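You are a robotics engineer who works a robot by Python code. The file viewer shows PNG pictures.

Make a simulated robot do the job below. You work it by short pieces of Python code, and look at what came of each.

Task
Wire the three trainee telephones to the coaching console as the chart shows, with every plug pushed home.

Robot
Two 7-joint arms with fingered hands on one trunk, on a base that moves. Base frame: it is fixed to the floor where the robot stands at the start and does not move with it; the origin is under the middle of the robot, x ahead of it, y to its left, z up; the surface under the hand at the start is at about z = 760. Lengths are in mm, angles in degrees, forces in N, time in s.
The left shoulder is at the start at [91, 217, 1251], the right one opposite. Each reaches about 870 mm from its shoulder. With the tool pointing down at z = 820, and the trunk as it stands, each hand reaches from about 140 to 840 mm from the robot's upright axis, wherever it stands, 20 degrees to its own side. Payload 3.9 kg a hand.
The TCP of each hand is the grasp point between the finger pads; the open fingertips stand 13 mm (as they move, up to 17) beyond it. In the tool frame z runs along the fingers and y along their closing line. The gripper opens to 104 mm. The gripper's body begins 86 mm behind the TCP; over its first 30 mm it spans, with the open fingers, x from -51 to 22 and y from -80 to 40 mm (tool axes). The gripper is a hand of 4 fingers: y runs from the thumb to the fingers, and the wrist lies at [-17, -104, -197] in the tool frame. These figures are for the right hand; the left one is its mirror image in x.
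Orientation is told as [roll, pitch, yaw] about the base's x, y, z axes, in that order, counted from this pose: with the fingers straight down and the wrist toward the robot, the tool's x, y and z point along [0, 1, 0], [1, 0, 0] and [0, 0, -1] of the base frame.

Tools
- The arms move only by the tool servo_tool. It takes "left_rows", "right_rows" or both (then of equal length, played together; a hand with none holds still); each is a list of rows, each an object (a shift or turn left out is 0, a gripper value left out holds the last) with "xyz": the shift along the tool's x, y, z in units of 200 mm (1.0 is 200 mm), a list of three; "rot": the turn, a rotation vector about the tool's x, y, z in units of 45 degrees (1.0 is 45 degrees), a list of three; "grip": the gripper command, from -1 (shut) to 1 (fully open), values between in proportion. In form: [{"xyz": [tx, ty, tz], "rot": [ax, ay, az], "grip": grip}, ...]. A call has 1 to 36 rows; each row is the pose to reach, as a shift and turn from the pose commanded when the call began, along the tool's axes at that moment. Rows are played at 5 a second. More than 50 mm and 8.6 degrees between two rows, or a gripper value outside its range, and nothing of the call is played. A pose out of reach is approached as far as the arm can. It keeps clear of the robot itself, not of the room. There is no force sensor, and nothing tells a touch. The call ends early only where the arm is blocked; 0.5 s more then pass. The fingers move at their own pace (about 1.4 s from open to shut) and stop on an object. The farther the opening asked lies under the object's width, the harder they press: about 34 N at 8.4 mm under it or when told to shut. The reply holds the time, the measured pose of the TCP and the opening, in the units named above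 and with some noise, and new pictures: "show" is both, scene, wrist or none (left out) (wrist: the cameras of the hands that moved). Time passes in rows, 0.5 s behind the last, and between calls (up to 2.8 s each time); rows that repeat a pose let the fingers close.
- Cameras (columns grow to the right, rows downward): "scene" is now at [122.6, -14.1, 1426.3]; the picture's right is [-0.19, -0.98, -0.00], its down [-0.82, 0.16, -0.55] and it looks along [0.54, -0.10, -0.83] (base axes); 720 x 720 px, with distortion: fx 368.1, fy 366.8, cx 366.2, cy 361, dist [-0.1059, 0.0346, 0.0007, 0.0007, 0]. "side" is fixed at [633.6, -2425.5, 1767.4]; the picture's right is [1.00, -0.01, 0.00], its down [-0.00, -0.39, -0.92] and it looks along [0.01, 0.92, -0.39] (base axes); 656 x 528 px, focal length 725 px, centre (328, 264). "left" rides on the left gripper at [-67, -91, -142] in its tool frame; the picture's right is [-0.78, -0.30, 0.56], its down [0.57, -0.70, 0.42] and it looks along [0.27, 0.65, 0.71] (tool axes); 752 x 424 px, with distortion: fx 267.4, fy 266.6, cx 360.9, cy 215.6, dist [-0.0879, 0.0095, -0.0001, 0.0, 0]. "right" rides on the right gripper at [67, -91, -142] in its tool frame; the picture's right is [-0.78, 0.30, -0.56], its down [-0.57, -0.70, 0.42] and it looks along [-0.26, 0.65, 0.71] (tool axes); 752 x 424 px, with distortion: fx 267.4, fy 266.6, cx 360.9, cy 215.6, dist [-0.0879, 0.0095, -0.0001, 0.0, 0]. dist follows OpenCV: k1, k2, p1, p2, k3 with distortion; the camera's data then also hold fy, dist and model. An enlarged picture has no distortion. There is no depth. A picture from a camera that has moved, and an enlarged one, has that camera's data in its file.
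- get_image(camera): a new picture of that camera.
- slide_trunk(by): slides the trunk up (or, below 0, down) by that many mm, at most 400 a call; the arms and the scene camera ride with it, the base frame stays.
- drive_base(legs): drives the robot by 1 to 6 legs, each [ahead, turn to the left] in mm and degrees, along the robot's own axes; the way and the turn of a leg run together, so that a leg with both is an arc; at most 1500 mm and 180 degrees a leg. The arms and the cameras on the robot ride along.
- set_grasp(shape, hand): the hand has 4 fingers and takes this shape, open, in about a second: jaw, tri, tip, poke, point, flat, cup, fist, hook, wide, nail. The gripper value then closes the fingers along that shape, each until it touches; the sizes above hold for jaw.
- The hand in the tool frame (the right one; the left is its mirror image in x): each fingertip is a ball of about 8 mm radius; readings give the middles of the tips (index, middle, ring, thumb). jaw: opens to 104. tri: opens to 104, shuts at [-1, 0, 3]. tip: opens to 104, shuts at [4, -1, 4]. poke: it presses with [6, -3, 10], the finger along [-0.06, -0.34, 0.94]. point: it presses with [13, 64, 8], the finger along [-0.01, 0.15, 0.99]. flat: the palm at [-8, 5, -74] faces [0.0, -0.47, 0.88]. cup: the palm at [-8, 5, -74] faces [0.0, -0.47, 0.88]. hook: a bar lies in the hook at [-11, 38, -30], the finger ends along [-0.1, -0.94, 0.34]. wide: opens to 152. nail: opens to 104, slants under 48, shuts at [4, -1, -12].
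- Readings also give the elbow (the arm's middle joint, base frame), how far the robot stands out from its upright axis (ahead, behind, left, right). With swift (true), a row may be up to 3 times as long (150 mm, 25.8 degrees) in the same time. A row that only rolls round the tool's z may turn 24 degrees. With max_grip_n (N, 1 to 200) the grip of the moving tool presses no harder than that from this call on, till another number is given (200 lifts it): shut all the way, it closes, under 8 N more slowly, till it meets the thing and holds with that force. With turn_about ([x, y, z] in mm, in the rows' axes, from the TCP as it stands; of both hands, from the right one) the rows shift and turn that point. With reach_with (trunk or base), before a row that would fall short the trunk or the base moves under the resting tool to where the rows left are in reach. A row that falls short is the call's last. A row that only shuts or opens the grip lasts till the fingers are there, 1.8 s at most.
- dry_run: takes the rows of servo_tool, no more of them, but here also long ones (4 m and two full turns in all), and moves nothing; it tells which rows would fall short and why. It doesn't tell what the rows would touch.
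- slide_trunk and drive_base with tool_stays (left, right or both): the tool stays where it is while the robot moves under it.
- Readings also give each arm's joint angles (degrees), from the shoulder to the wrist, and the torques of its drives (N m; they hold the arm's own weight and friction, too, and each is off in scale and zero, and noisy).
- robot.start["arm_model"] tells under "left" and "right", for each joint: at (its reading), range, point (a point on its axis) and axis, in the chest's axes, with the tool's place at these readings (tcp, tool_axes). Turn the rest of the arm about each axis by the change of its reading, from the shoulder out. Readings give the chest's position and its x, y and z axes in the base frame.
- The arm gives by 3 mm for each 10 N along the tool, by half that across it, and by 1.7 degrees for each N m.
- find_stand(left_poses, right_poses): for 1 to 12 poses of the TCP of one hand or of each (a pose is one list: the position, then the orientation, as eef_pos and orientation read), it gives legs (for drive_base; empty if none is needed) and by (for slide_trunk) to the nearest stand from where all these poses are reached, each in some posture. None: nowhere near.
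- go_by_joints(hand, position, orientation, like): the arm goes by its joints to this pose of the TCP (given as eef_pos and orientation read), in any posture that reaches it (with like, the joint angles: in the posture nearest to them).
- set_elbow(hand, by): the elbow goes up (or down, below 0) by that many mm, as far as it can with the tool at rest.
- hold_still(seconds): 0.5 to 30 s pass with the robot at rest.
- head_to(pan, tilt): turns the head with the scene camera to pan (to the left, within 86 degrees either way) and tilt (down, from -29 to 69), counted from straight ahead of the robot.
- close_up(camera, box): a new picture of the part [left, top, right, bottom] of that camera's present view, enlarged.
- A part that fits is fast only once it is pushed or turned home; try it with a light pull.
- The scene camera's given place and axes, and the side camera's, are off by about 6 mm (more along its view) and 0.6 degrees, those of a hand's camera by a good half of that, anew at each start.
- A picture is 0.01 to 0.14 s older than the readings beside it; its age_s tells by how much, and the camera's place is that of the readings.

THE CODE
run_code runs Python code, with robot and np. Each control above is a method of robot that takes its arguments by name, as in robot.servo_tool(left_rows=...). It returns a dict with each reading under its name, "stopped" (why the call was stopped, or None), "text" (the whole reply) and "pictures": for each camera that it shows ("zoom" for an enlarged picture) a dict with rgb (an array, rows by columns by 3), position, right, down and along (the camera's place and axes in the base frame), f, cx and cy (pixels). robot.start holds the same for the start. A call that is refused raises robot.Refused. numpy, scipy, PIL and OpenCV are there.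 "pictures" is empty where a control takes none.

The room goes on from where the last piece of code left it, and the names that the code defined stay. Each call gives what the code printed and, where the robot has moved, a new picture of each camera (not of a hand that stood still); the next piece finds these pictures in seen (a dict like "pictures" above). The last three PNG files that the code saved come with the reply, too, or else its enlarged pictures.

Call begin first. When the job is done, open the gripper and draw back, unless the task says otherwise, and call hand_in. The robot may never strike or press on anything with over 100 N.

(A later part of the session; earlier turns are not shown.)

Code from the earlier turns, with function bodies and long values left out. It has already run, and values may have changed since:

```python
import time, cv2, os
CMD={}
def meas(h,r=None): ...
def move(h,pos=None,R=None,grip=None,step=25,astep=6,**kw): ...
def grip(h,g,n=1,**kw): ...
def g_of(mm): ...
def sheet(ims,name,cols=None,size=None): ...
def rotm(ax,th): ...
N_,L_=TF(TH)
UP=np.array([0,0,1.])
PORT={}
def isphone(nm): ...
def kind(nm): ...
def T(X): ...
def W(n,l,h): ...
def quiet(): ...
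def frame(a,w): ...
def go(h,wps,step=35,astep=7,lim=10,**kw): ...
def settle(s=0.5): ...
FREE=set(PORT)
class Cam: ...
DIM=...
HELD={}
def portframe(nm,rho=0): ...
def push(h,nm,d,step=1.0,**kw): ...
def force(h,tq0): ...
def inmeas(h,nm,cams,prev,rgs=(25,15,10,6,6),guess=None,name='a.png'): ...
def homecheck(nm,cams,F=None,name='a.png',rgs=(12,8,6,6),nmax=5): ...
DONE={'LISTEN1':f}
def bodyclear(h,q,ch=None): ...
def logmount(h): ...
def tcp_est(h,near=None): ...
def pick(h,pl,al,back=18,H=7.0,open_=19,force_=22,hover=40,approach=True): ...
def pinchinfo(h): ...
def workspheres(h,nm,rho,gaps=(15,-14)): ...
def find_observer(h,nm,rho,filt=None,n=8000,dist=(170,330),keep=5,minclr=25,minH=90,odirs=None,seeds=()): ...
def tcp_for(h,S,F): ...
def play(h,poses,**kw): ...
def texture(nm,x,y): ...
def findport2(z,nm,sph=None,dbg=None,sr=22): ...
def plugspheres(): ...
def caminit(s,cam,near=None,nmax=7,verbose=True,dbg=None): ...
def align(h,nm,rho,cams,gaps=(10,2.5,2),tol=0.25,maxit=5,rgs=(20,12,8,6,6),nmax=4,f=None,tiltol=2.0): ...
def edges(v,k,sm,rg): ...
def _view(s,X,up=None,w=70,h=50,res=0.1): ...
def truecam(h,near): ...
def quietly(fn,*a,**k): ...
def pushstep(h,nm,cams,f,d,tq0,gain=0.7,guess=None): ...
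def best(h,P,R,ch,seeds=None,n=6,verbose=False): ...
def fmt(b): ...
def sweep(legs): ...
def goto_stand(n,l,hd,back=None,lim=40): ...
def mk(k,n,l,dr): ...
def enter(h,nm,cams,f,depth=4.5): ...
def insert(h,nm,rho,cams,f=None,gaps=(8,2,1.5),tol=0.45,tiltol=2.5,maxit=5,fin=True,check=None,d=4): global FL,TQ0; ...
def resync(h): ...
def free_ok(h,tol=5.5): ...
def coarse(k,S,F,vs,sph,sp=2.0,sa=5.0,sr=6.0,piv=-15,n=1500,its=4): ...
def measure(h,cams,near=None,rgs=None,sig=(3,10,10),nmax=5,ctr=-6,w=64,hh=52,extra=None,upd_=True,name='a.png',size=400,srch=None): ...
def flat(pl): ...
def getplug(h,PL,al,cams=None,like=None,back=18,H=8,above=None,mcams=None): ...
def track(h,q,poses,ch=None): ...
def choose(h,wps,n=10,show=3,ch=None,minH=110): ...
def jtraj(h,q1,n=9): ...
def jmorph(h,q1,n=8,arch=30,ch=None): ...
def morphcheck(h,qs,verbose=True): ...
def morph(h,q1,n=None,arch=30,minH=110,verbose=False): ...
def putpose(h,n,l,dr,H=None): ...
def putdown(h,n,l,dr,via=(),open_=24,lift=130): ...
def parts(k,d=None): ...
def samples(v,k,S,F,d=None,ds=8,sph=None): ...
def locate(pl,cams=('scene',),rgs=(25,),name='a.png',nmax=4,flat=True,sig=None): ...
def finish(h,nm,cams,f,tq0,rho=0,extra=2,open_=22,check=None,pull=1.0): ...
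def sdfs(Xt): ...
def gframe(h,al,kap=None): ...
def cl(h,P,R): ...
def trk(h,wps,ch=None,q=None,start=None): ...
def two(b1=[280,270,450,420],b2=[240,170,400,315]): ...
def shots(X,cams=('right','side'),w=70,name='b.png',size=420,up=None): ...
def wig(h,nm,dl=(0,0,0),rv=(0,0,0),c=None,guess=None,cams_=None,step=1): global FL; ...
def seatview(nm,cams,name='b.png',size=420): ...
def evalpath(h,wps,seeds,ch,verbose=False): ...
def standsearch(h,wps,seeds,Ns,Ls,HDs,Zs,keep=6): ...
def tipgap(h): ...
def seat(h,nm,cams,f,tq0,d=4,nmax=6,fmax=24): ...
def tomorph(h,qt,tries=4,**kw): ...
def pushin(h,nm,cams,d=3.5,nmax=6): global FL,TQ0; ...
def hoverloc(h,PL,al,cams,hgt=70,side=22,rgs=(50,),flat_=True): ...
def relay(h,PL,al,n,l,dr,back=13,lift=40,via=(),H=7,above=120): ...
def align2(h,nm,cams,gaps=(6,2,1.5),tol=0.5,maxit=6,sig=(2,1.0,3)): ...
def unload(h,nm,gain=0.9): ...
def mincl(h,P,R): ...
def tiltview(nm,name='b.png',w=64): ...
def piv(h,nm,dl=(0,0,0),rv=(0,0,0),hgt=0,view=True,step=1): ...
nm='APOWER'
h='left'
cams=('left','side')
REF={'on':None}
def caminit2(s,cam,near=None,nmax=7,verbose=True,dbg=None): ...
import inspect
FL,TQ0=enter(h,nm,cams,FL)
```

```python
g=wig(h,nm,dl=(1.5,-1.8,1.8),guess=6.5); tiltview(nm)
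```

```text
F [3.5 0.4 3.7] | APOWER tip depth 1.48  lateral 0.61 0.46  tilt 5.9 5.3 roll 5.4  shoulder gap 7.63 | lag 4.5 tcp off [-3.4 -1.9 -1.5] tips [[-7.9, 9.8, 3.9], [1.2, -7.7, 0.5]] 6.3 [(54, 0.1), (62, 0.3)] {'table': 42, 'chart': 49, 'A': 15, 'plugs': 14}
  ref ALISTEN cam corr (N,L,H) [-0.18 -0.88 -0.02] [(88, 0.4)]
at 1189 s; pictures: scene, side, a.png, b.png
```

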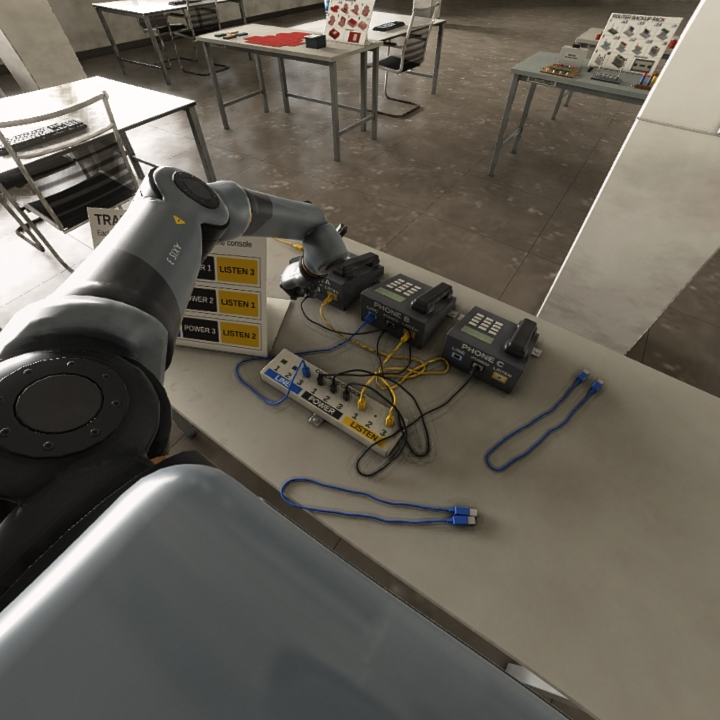

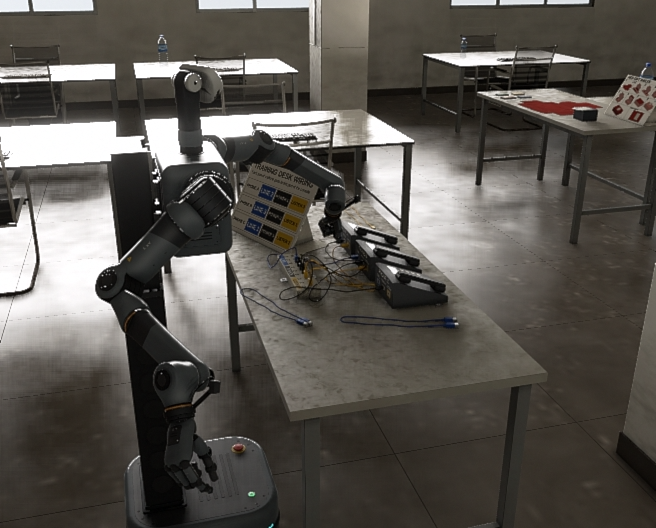

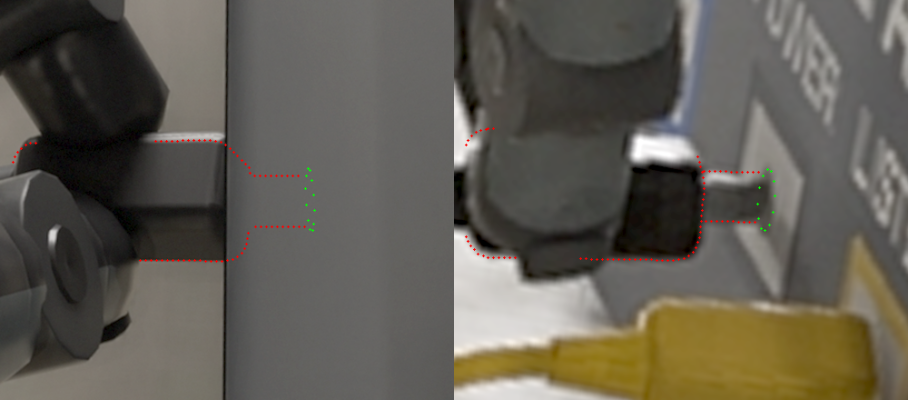

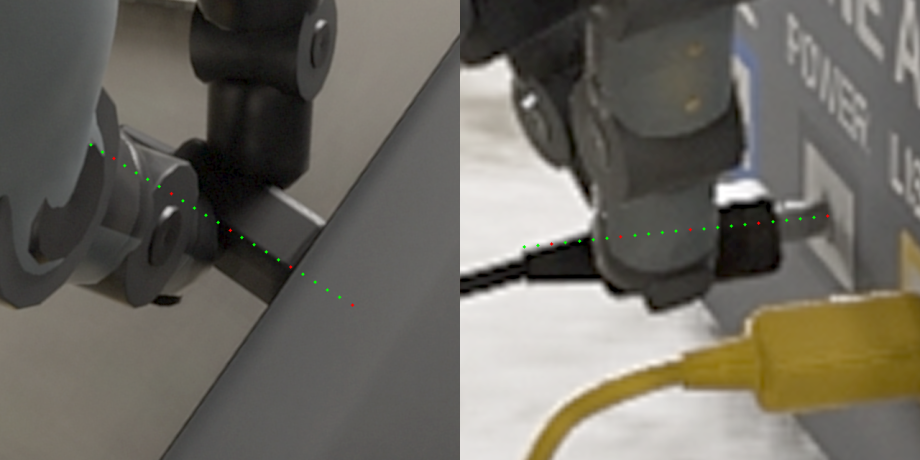

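```python
g=wig(h,nm,dl=(0,1.0,1.2),rv=(0,0,4),c=PORT[nm],guess=7); tiltview(nm)
```

```text
F [3.4 2.  2.2] | APOWER tip depth 2.09  lateral 0.90 1.02  tilt 3.8 1.3 roll 6.2  shoulder gap 7.08 | lag 4.0 tcp off [-3.2 -1.5 -0.8] tips [[-7.9, 9.8, 3.9], [1.5, -7.9, 1.4]] 6.3 [(53, 0.1), (59, 0.4)] {'table': 43, 'chart': 49, 'A': 13, 'plugs': 14}
  ref ALISTEN cam corr (N,L,H) [-0.81 -0.74  0.16] [(87, 0.4)]
at 1190 s; pictures: scene, left, side, a.png, b.png
```

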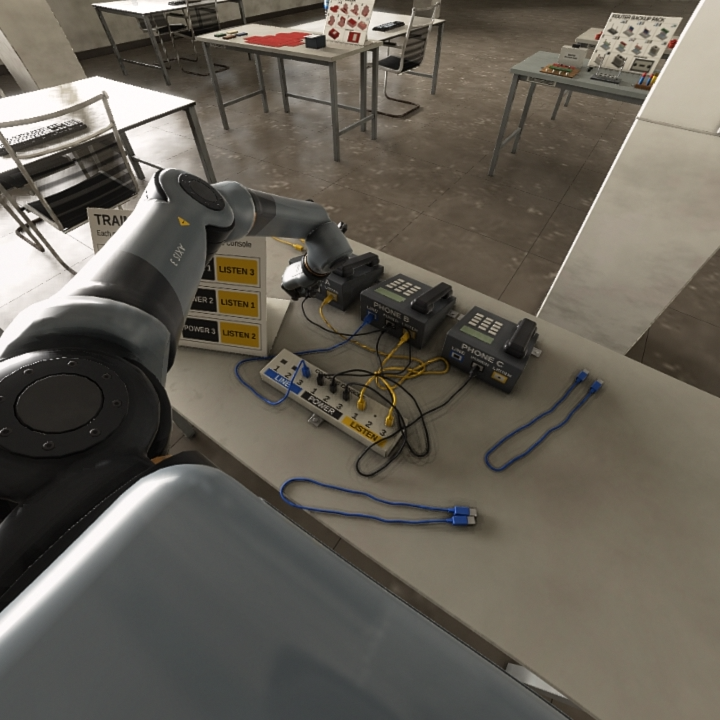

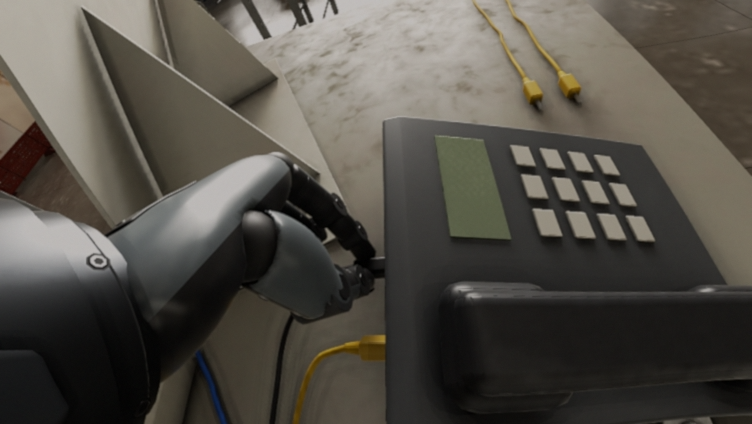

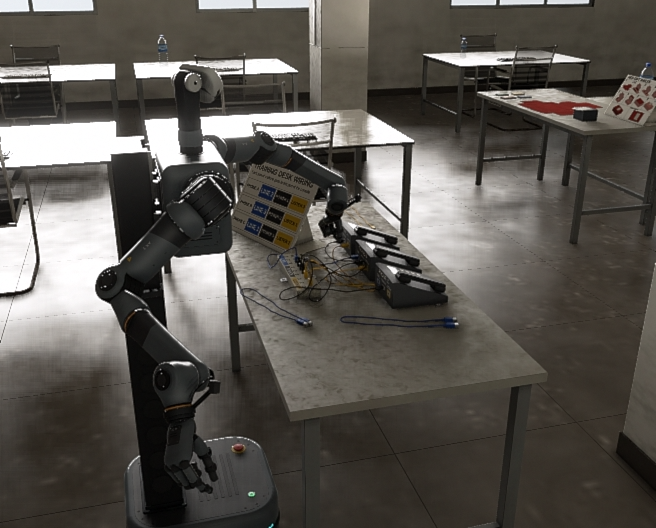

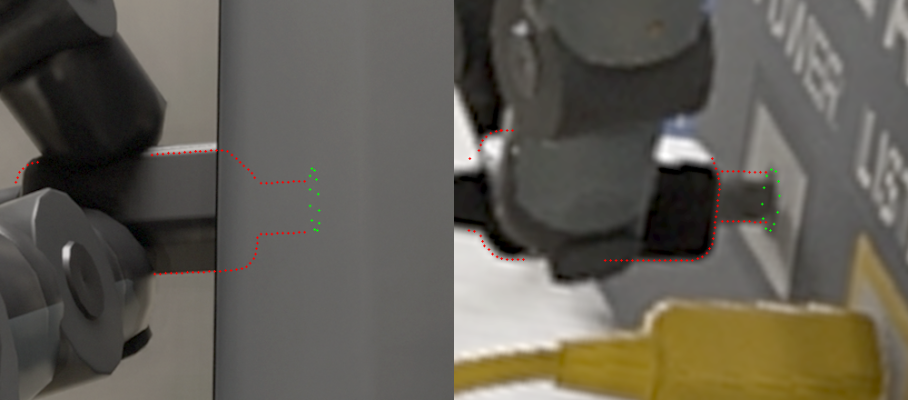

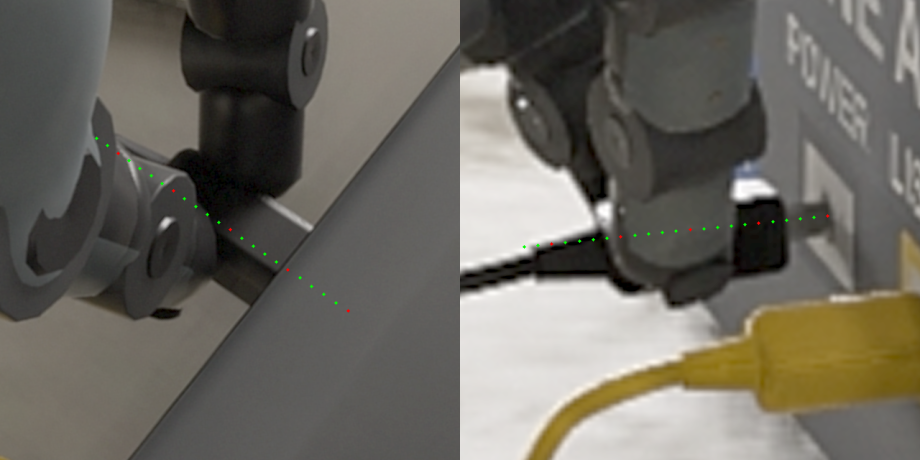

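```python
g=wig(h,nm,dl=(3,0,0),guess=5); tiltview(nm)
```

```text
F [6.1 1.7 1.6] | APOWER tip depth 3.23  lateral 0.81 1.21  tilt 2.7 1.7 roll 6.1  shoulder gap 5.95 | lag 5.9 tcp off [-3.8 -2.  -1.4] tips [[-7.9, 9.8, 3.9], [1.5, -7.9, 1.4]] 6.3 [(53, 0.2), (53, 0.4)] {'table': 43, 'chart': 52, 'A': 11, 'plugs': 14}
  ref ALISTEN cam corr (N,L,H) [-1.73 -0.82  0.42] [(83, 0.3)]
at 1192 s; pictures: scene, side, a.png, b.png
```

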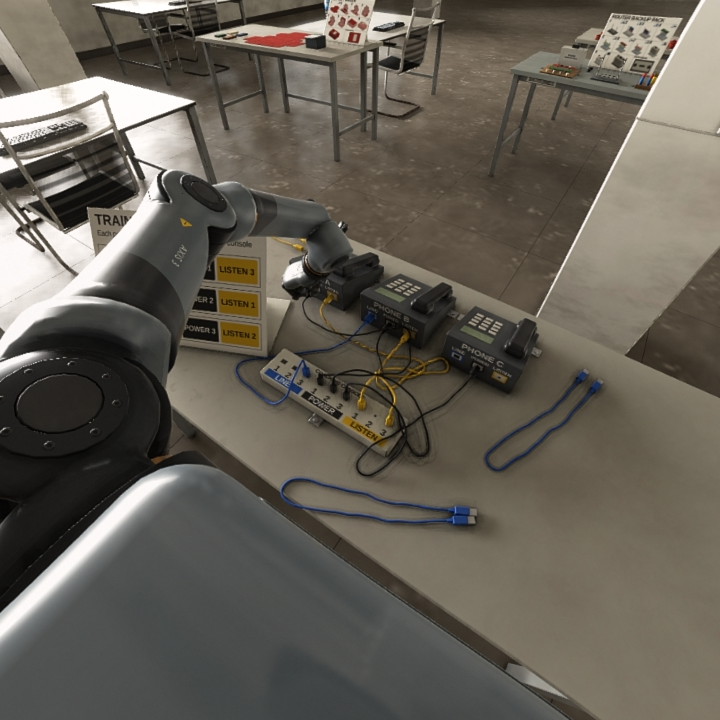

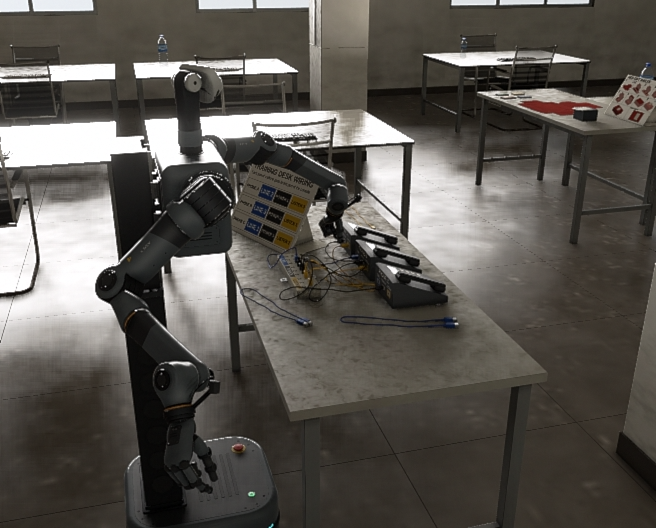

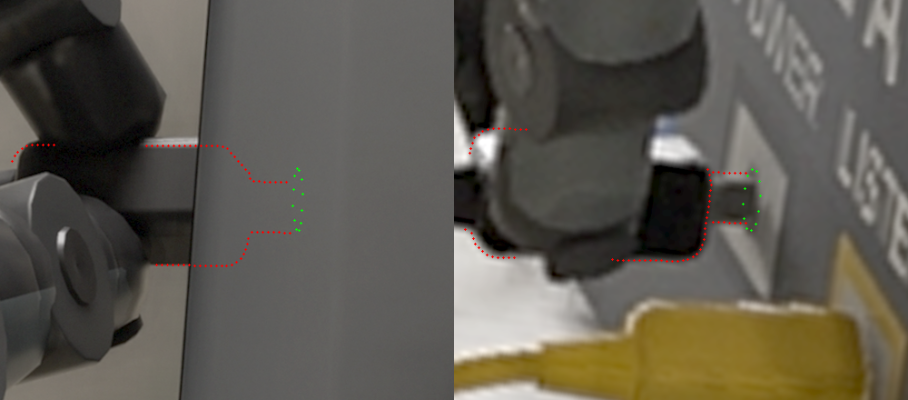

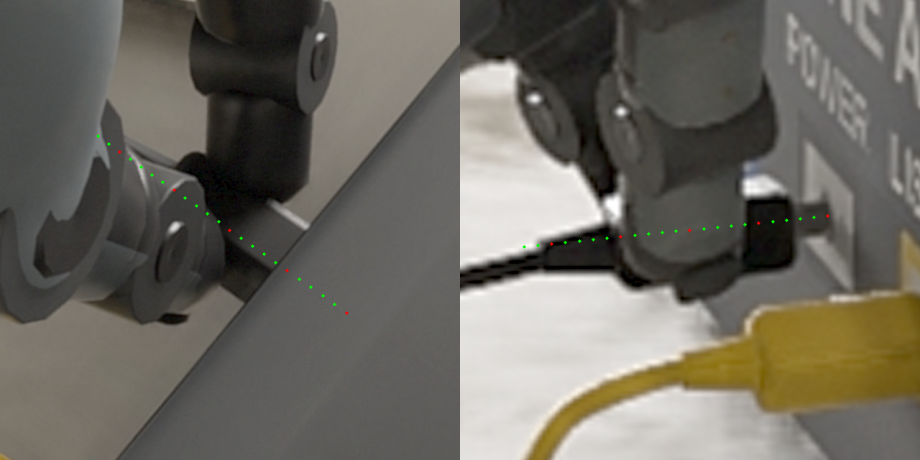

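```python
FREE.discard(nm)
g=wig(h,nm,dl=(3,0,0),guess=4.5)
if g['gap']>0.6 and g['force'][0]<15: g=wig(h,nm,dl=(3,0,0),guess=max(0,g['gap']-2))
tiltview(nm)
```

```text
F [9.  1.3 0.9] | APOWER tip depth 4.56  lateral 1.33 1.90  tilt 4.2 4.6 roll 5.0  shoulder gap 4.58 | lag 7.5 tcp off [-6.6 -1.9 -1.6] tips [[-7.9, 9.8, 3.9], [1.5, -8.8, 1.5]] 6.3 [(49, 0.1), (49, 0.3)] {'table': 43, 'chart': 52, 'A': 10, 'plugs': 14}
F [8.3 0.6 1.3] | APOWER tip depth 8.68  lateral 0.08 -1.71  tilt 2.4 -1.4 roll 2.3  shoulder gap 0.50 | lag 6.4 tcp off [-5.1 -2.1 -1.7] tips [[-7.9, 9.8, 3.9], [1.7, -7.7, 1.1]] 6.3 [(40, 0.1), (46, 0.5)] {'table': 42, 'chart': 56, 'A': 6, 'plugs': 14}
  ref ALISTEN cam corr (N,L,H) [-0.1  -1.35 -0.04] [(88, 0.2)]
at 1195 s; pictures: scene, left, side, a.png, b.png
```

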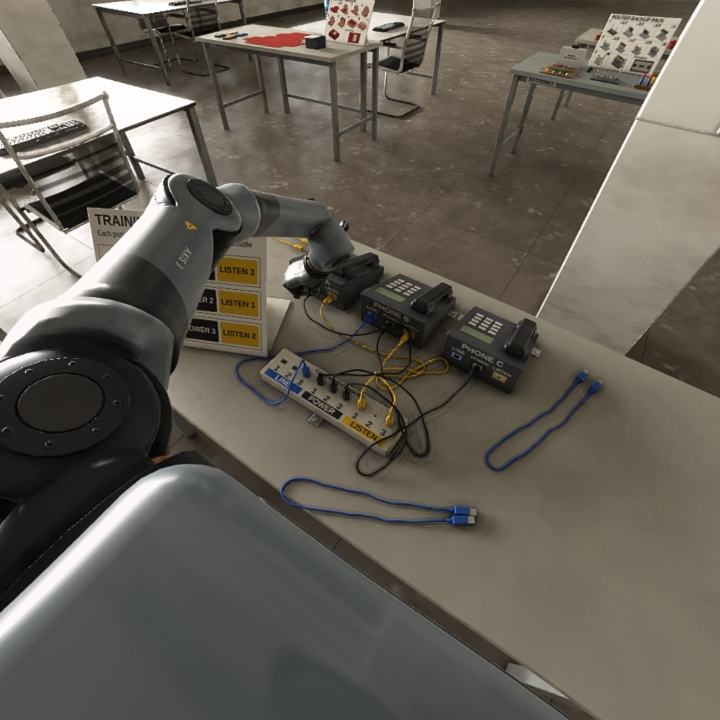

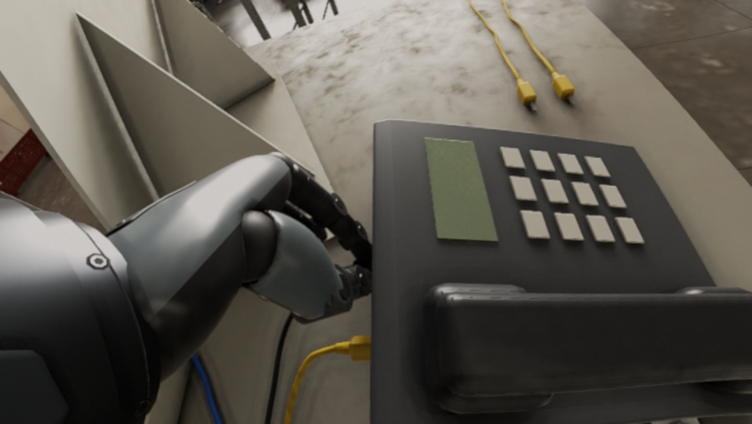

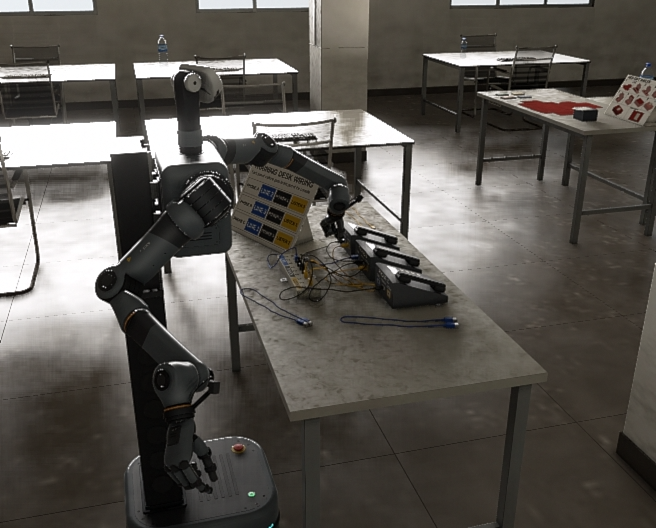

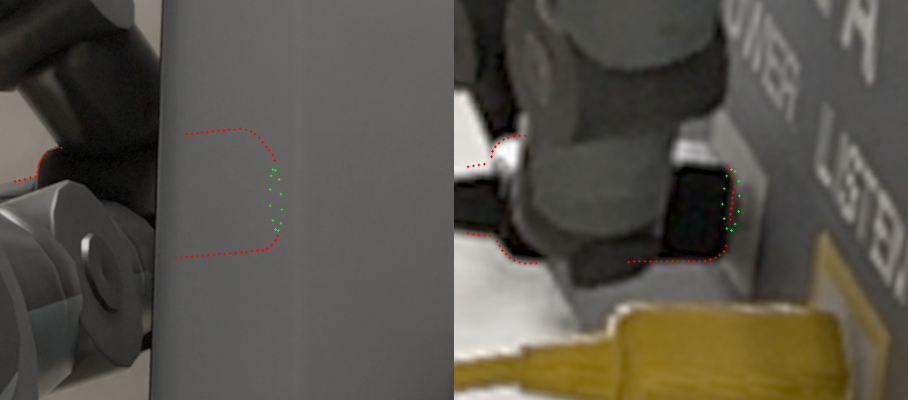

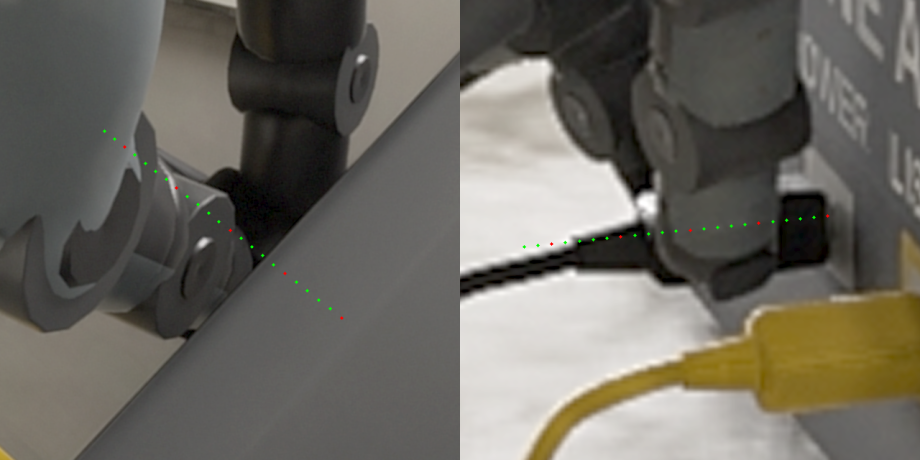

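```python
a=N_
push(h,nm,2); settle(); F1=a@force(h,TQ0); off=-(meas(h)[0]-CMD[h][0])@a; print('pressed',F1,off,cl(h,*meas(h)))
seatview_=None
push(h,nm,-(max(off,0)+1+1),step=1.5); settle(); F2=a@force(h,TQ0); print('pull',F2)
for i in range(2):
    if F2>-1.5: push(h,nm,-1.5); settle(); F2=a@force(h,TQ0); print('pull',F2)
push(h,nm,1.5); unload(h,nm)
grip(h,g_of(20+DIM[kind(nm)][2]-12),3); HELD[h]=None; FREE.discard(nm)
print(T(CMD[h][0]),cl(h,*meas(h)))
tiltview(nm)
p,R=CMD[h]
wps=[(p-N_*10-L_*1+UP*12,R),(p-N_*12-L_*10+UP*25,R),(p-N_*12-L_*28+UP*42,R),(p-N_*12-L_*60+UP*85,R),(W(150,100,210),R)]
for P_,R_ in wps: print(T(P_).round(0),cl(h,P_,R_))
```

```text
pressed 10.812609266487542 6.69849523802727 {'table': 43, 'chart': 56, 'A': 5, 'plugs': 14}
pull 0.9128709075918945
pull -2.3230919942505426
unloaded [-0.9 -1.3  0.9]
[196.91 217.27  42.27] {'table': 41, 'chart': 54, 'A': 9, 'plugs': 12}
  ref ALISTEN cam corr (N,L,H) [ 0.23 -0.33 -0.09] [(95, 0.2)]
[187. 216.  54.] {'table': 55, 'chart': 41, 'A': 18, 'plugs': 22}
[185. 207.  67.] {'chart': 37, 'A': 20, 'plugs': 31}
[185. 189.  84.] {'chart': 44, 'A': 21, 'plugs': 47}
[185. 157. 127.] {'A': 34}
[150. 100. 210.] {}
at 1203 s; pictures: scene, left, side, b.png
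```

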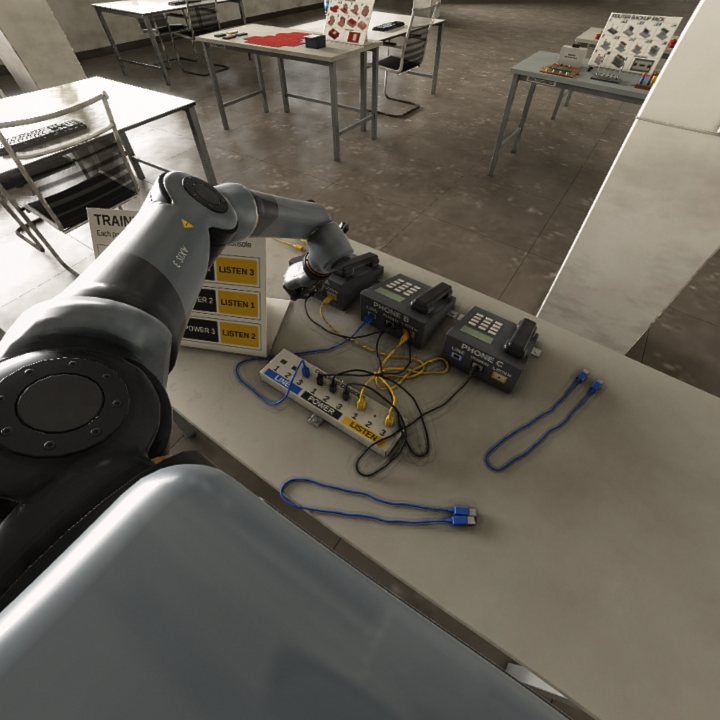

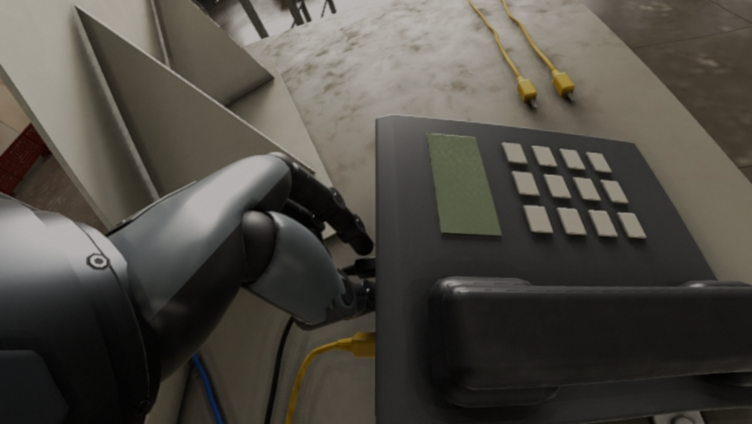

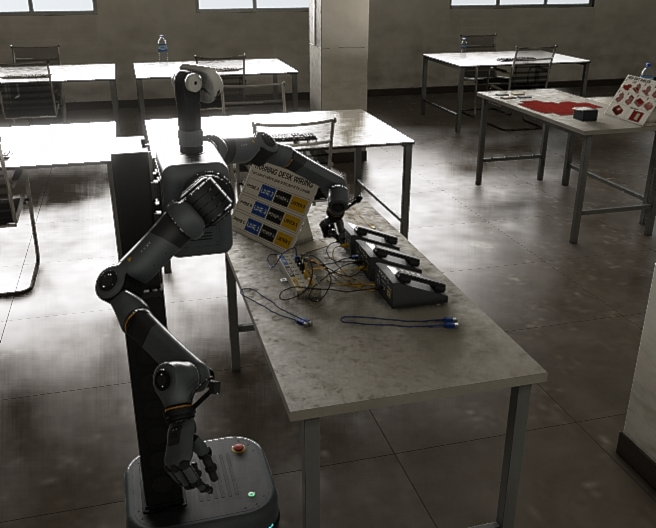

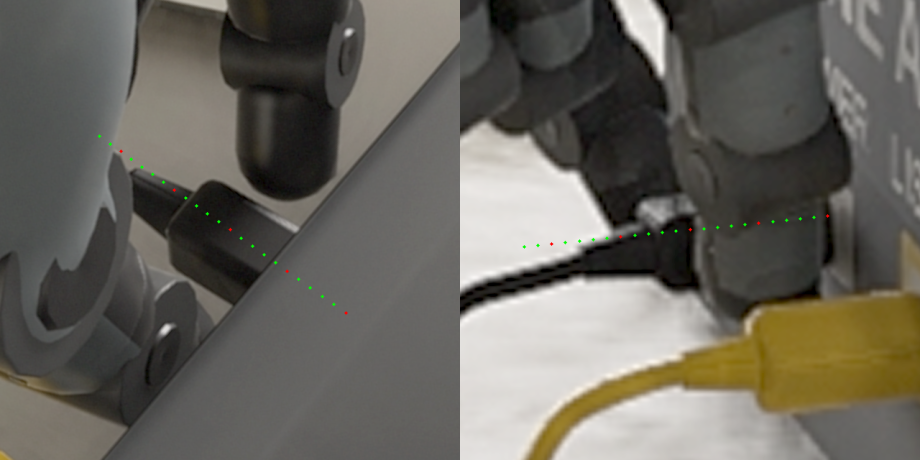

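```python
wps=[(p-N_*8-L_*0+UP*14,R),(p-N_*12-L_*8+UP*27,R),(p-N_*12-L_*28+UP*44,R),(p-N_*12-L_*60+UP*85,R),(W(150,100,210),R)]
q=trk(h,wps)
r=go(h,wps[:3],step=8,lim=4); print(r is not None)
if r is not None: r=go(h,wps[3:],step=20,lim=8); settle()
DONE[nm]=None; REF['on']=None
g=homecheck(nm,('side','scene','left'),F=frame(N_,FL['F'][:,1])); DONE[nm]=dict(S=g['S'],F=g['F'])
```

```text
[189. 217.  56.] q [  73.   61. -110.   50.  -98.   59.  -48.] m 35 clr 60 body 254 other 311
[185. 209.  69.] q [  75.   64. -111.   55.  -99.   61.  -46.] m 36 clr 71 body 256 other 311
[185. 189.  86.] q [  78.   65. -111.   60. -100.   64.  -43.] m 36 clr 95 body 257 other 310
[185. 157. 127.] q [  84.   68. -111.   68. -101.   69.  -40.] m 36 clr 119 body 256 other 310
[150. 100. 210.] q [  95.   77. -111.   87. -102.   81.  -33.] m 34 clr 164 body 256 other 309
True
APOWER tip depth 8.72  lateral -0.68 -0.42  tilt -0.8 -3.1 roll -4.3  shoulder gap 0.46
[(89, 0.6), (90, 0.4), (95, 0.7)]
at 1208 s; pictures: scene, left, side, a.png
```

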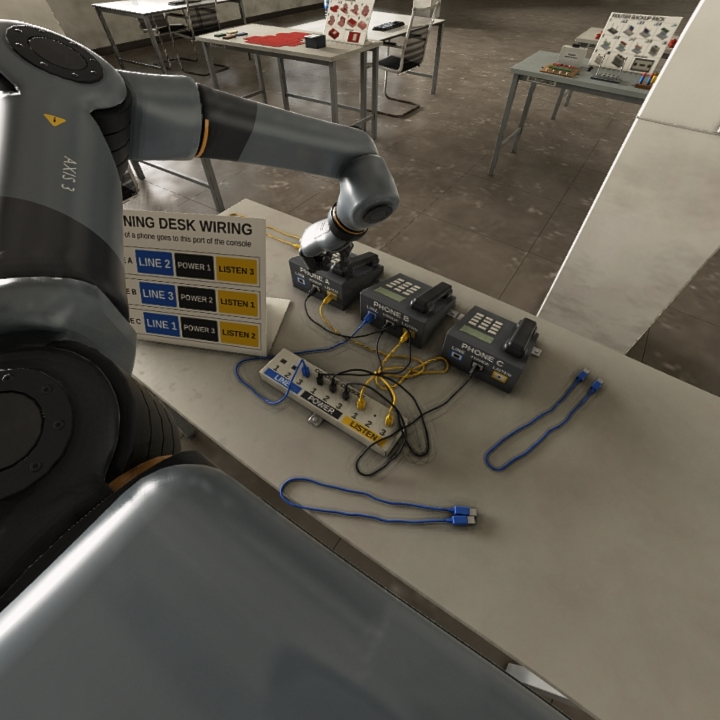

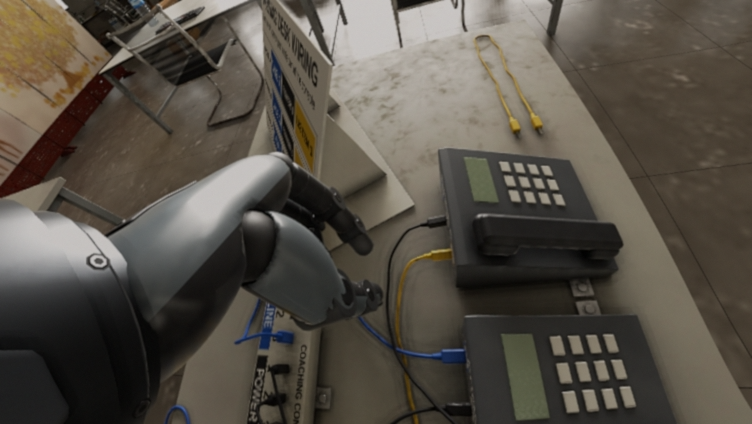

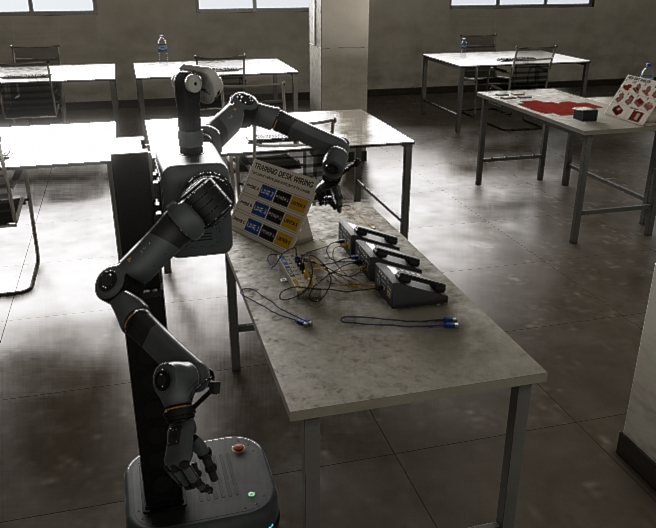

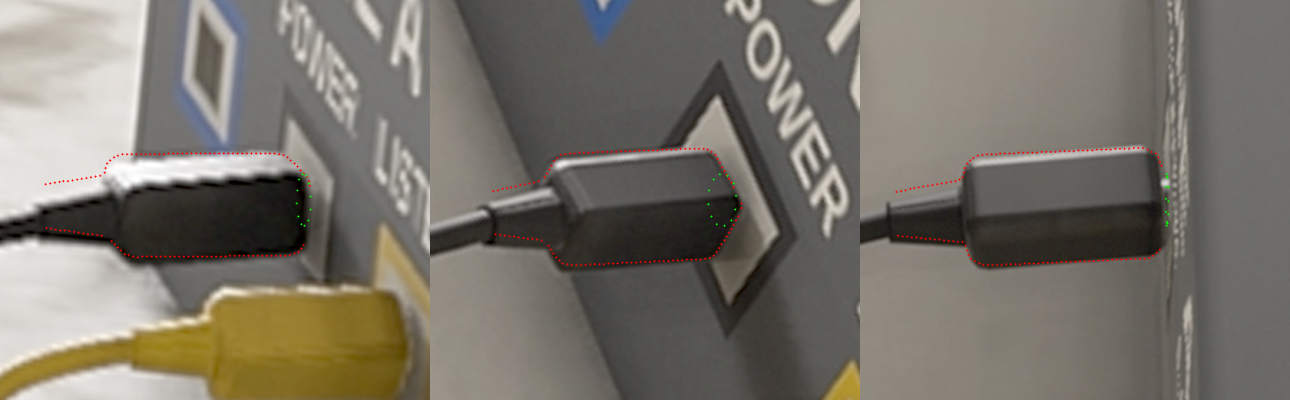

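```python
im=robot.get_image(camera='left')['pictures']['left']; print(T(np.array(im['position'])))
ims=[]
for n_ in ['APOWER','ALISTEN','BLINE','BPOWER']:
    try:
        v=Cam('left',PORT[n_],0,verbose=False).view(PORT[n_]-N_*5,L_,30,30); ims.append((255*(v['rgb']/255.)**0.6).astype(np.uint8))
    except Exception as e: print(n_,e)
sheet(ims,'a.png',size=400)
```

```text
[200.97  38.89 373.5 ]
at 1208 s; pictures: a.png
```

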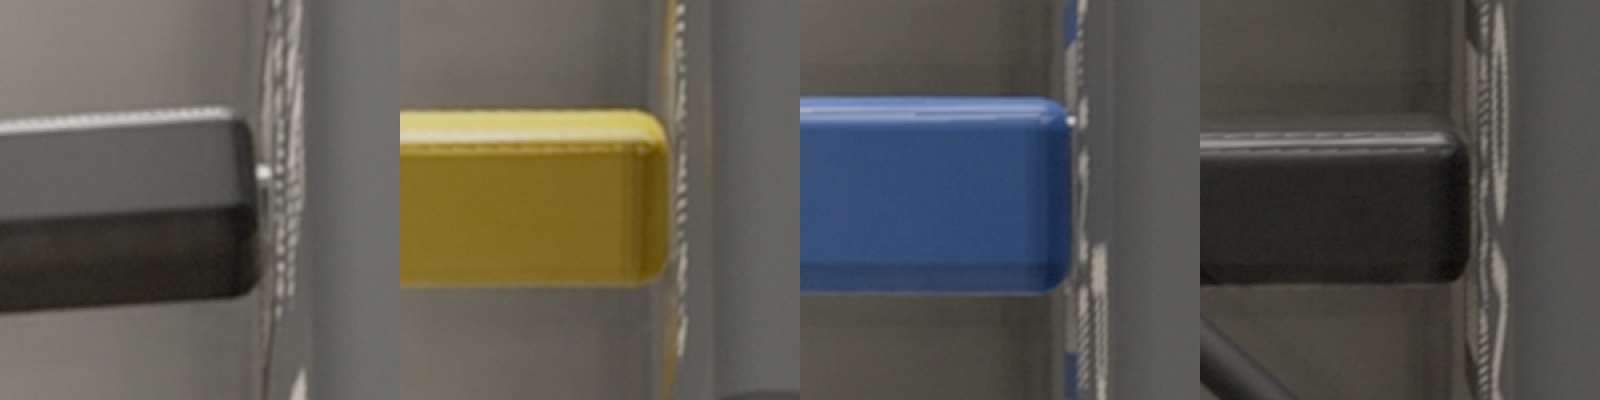

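```python
print(DIM)
pA,RA=p.copy(),R.copy()
c_=pA+RA@np.array([-4,1,2.5]); print('pinch',T(c_), 'alpha',np.degrees(np.arcsin(-RA[2,2])))
for da in (0,-6,-10,-14):
    Q=rotm(L_,np.radians(da)); R2=Q@RA; P2=c_+Q@(pA-c_)-N_*2
    print(da,np.degrees(np.arcsin(-R2[2,2])).round(),T(P2).round(1),cl(h,P2,R2),cl(h,P2-N_*8+UP*14,R2),cl(h,P2-N_*8-L_*8+UP*27,R2))
quiet()
```

```text
{'LISTEN': array([26. , 11.8, 12. ,  2.7, 13.5,  3.5,  3.5, 10. ,  4.2,  2.8]), 'POWER': array([26. , 11.8, 12. ,  2.7,  9.2,  5.5,  5.5,  9.8,  4.1,  2.7]), 'LINE': array([25.8 , 11.7 , 14.8 ,  2.4 , 13.1 ,  7.95, 11.75, 10.  ,  4.2 ,  2.8 ])}
pinch [200.8  219.73  40.84] alpha 73.31827838094043
0 73.0 [194.9 217.3  42.3] {'table': 43, 'chart': 53, 'A': 10, 'plugs': 11} {'table': 57, 'chart': 40, 'A': 18, 'plugs': 20} {'chart': 37, 'A': 18, 'plugs': 27}
-6 67.0 [194.8 217.3  41.9] {'table': 42, 'chart': 49, 'A': 12, 'plugs': 11} {'table': 56, 'chart': 36, 'A': 20, 'plugs': 20} {'chart': 34, 'A': 20, 'plugs': 27}
-10 63.0 [194.7 217.3  41.6] {'table': 42, 'chart': 47, 'A': 13, 'plugs': 10} {'table': 56, 'chart': 35, 'A': 21, 'plugs': 20} {'chart': 32, 'A': 21, 'plugs': 27}
-14 59.0 [194.7 217.3  41.3] {'table': 41, 'chart': 45, 'A': 14, 'plugs': 10} {'table': 55, 'chart': 33, 'A': 22, 'plugs': 20} {'chart': 31, 'A': 22, 'plugs': 26}
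at 1208 s; pictures: n.png
```

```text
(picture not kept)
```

```python
Q=rotm(L_,np.radians(-8)); R=Q@RA; p=c_+Q@(pA-c_)-N_*1.5+L_*0.5-UP*1
wps=[(p-N_*12-L_*60+UP*85,R),(p-N_*12-L_*28+UP*46,R),(p-N_*10-L_*6+UP*28,R),(p-N_*6+UP*16,R),(p,R)]
keepD=DONE.pop(nm); FREE.add(nm)
q=trk(h,wps)
r=go(h,wps[:2],step=20,lim=8)
if r is not None: r=go(h,wps[2:],step=7,lim=3); settle()
print(free_ok(h),T(meas(h)[0]))
REF['on']='ALISTEN'; tiltview(nm)
```

```text
[183. 158. 126.] q [  86.   72. -114.   76. -107.   63.  -29.] m 33 clr 139 body 256 other 310
[183. 190.  87.] q [  80.   69. -114.   68. -106.   57.  -32.] m 33 clr 93 body 260 other 310
[185. 212.  69.] q [  77.   68. -114.   63. -104.   54.  -35.] m 33 clr 65 body 261 other 311
[189. 218.  57.] q [  75.   66. -113.   59. -103.   52.  -36.] m 34 clr 57 body 259 other 311
[195. 218.  41.] q [  72.   63. -113.   54. -102.   51.  -37.] m 34 clr 56 body 256 other 311
True [193.56 216.18  39.4 ]
  ref ALISTEN cam corr (N,L,H) [-0.41 -1.68 -0.06] [(88, 0.4)]
at 1213 s; pictures: scene, left, side, b.png
```

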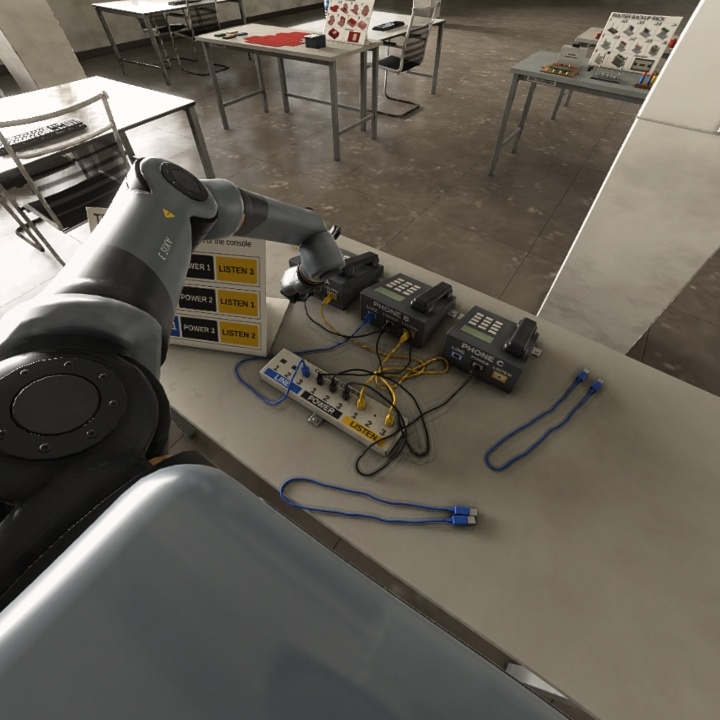

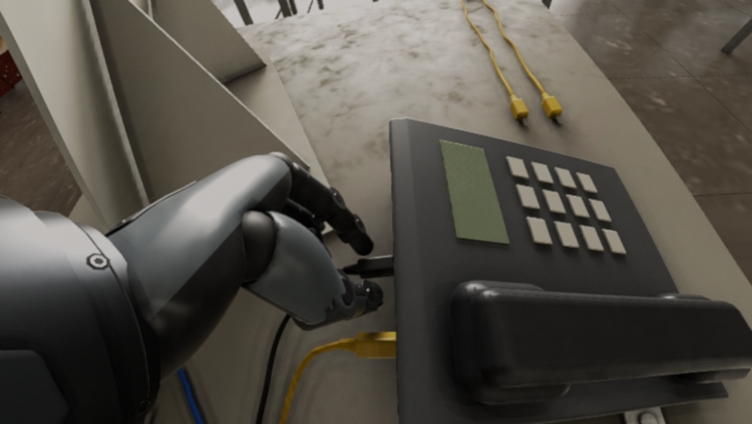

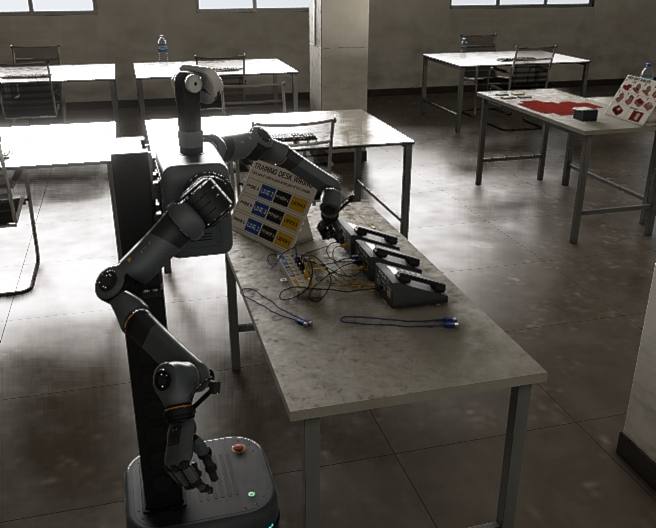

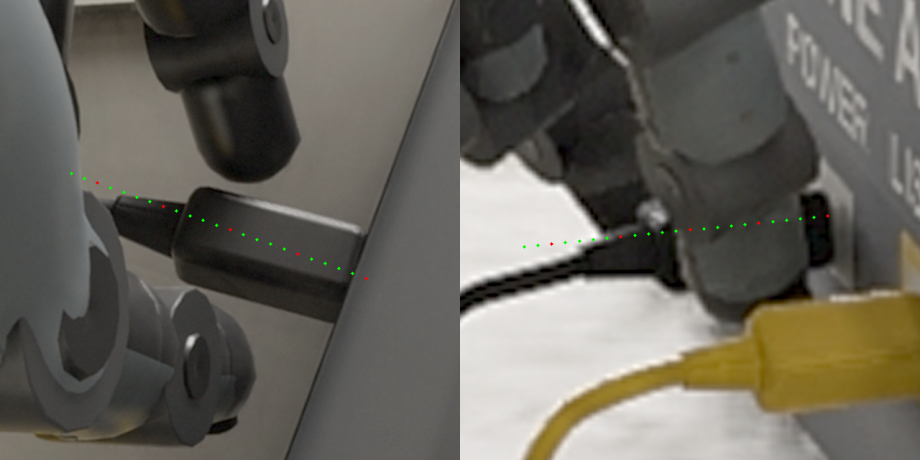

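```python
move(h,CMD[h][0]+L_*1.0+UP*0.5,R,step=1); settle()
TQ0=np.mean([settle()[h+'_joint torques'] for i in range(2)],0)
grip(h,-1,30); settle(); F0=portframe(nm); print('closed',tipgap(h),(F0.T@force(h,TQ0)).round(1))
for i in range(5):
    push(h,nm,3 if i<2 else 2); settle(); Fo=F0.T@force(h,TQ0); print(Fo.round(1),T(meas(h)[0]).round(1),'off',(F0.T@(meas(h)[0]-CMD[h][0])).round(1),tipgap(h))
    if Fo[0]>14.5: break
tiltview(nm)
```

```text
closed 5.597222043586996 [-1.6 -0.1  1.5]
[ 2.9 -0.7  0.6] [194.9 219.3  39. ] off [-3.3 -2.2 -0.6] 5.597222043586996
[ 6.4 -0.7 -0.7] [195.3 219.7  39.1] off [-5.9 -2.1 -0.9] 4.579844508644861
[ 9.8 -0.5 -0.7] [197.1 219.8  39.8] off [-6.1 -1.4 -1. ] 5.4615936034582475
[12.9 -1.4 -1.5] [197.5 219.7  39.9] off [-7.8 -1.3 -0.9] 5.4086431144059155
[15.3 -0.9 -2.3] [197.8 219.8  40.2] off [-9.4 -1.  -1. ] 5.4086431144059155
  ref ALISTEN cam corr (N,L,H) [-1.1  -0.26  0.15] [(87, 0.3)]
at 1229 s; pictures: scene, left, side, b.png
```

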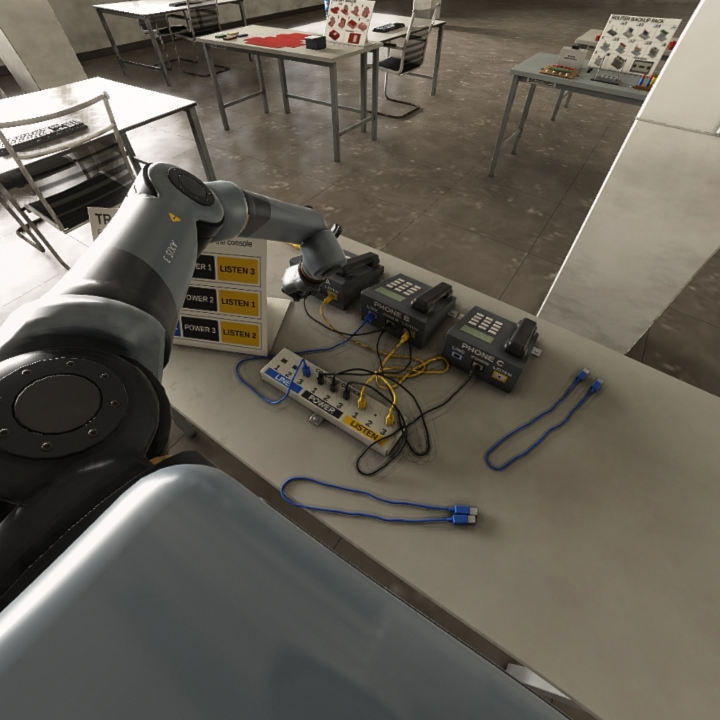

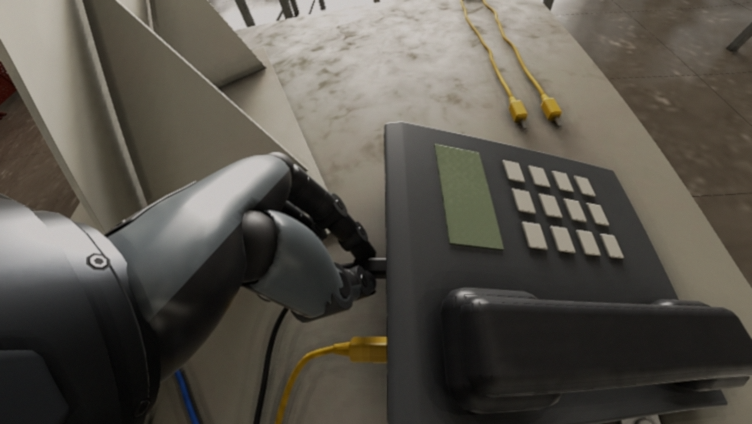

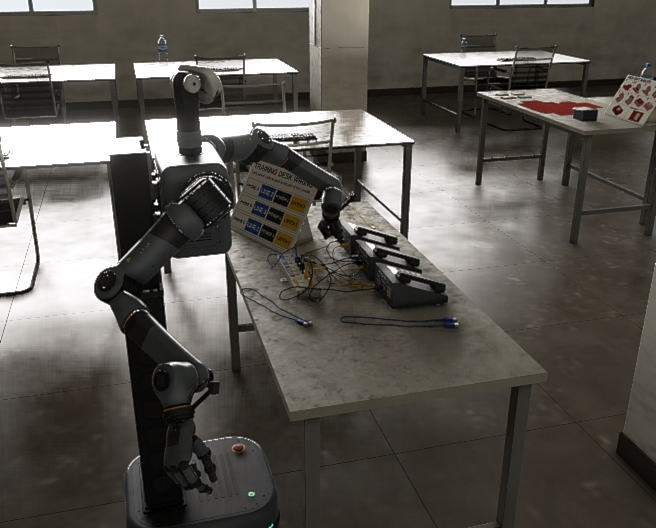

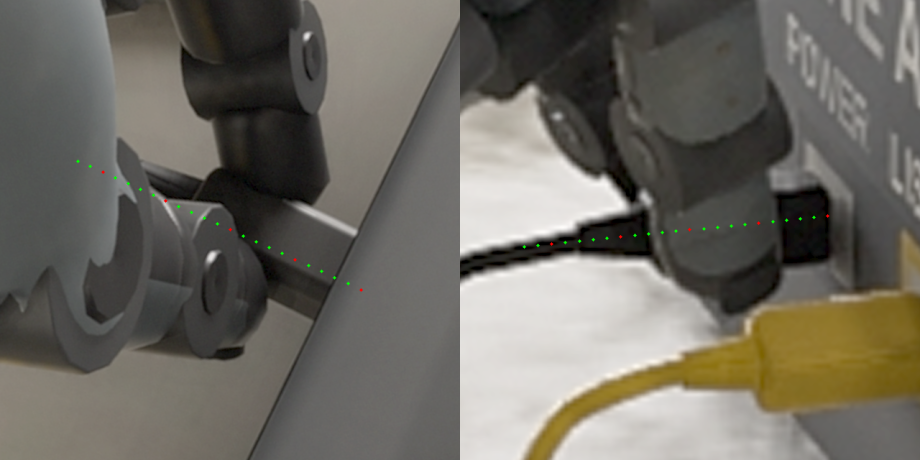

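```python
push(h,nm,-6,step=1.5); settle(); print((F0.T@force(h,TQ0)).round(1),T(meas(h)[0]).round(1))
push(h,nm,-2,step=1.5); settle(); print((F0.T@force(h,TQ0)).round(1),T(meas(h)[0]).round(1))
grip(h,g_of(22),3); FREE.discard(nm)
p,R=CMD[h]
wps=[(p-N_*8+UP*15,R),(p-N_*12-L_*8+UP*28,R),(p-N_*12-L_*28+UP*46,R),(p-N_*12-L_*60+UP*85,R),(W(150,100,210),RA)]
r=go(h,wps[:3],step=8,lim=4); print(r is not None)
if r is not None: r=go(h,wps[3:],step=20,lim=8); settle()
DONE[nm]=keepD; REF['on']=None
def gapview(names,cam,name='b.png',up=None):
    ims=[]
    for n_ in names:
        try:
            a_=portframe(n_)[:,0]; c=Cam(cam,PORT[n_],0,verbose=False); v=c.view(PORT[n_]-a_*5,(L_ if isphone(n_) else UP) if up is None else up,30,30); im=(255*(v['rgb']/255.)**0.6).astype(np.uint8).copy(); cv2.putText(im,n_,(5,25),0,0.8,(255,0,0),2); ims.append(im)
        except Exception as e: print(n_,e)
    sheet(ims,name,size=400)
gapview(['APOWER','ALISTEN','BLINE','BPOWER'],'left')
```

```text
[ 8.1 -2.5 -0.7] [196.8 218.4  40.1]
[ 5.  -0.8 -0.4] [196.5 218.4  40.1]
True
at 1238 s; pictures: scene, left, side, b.png
```

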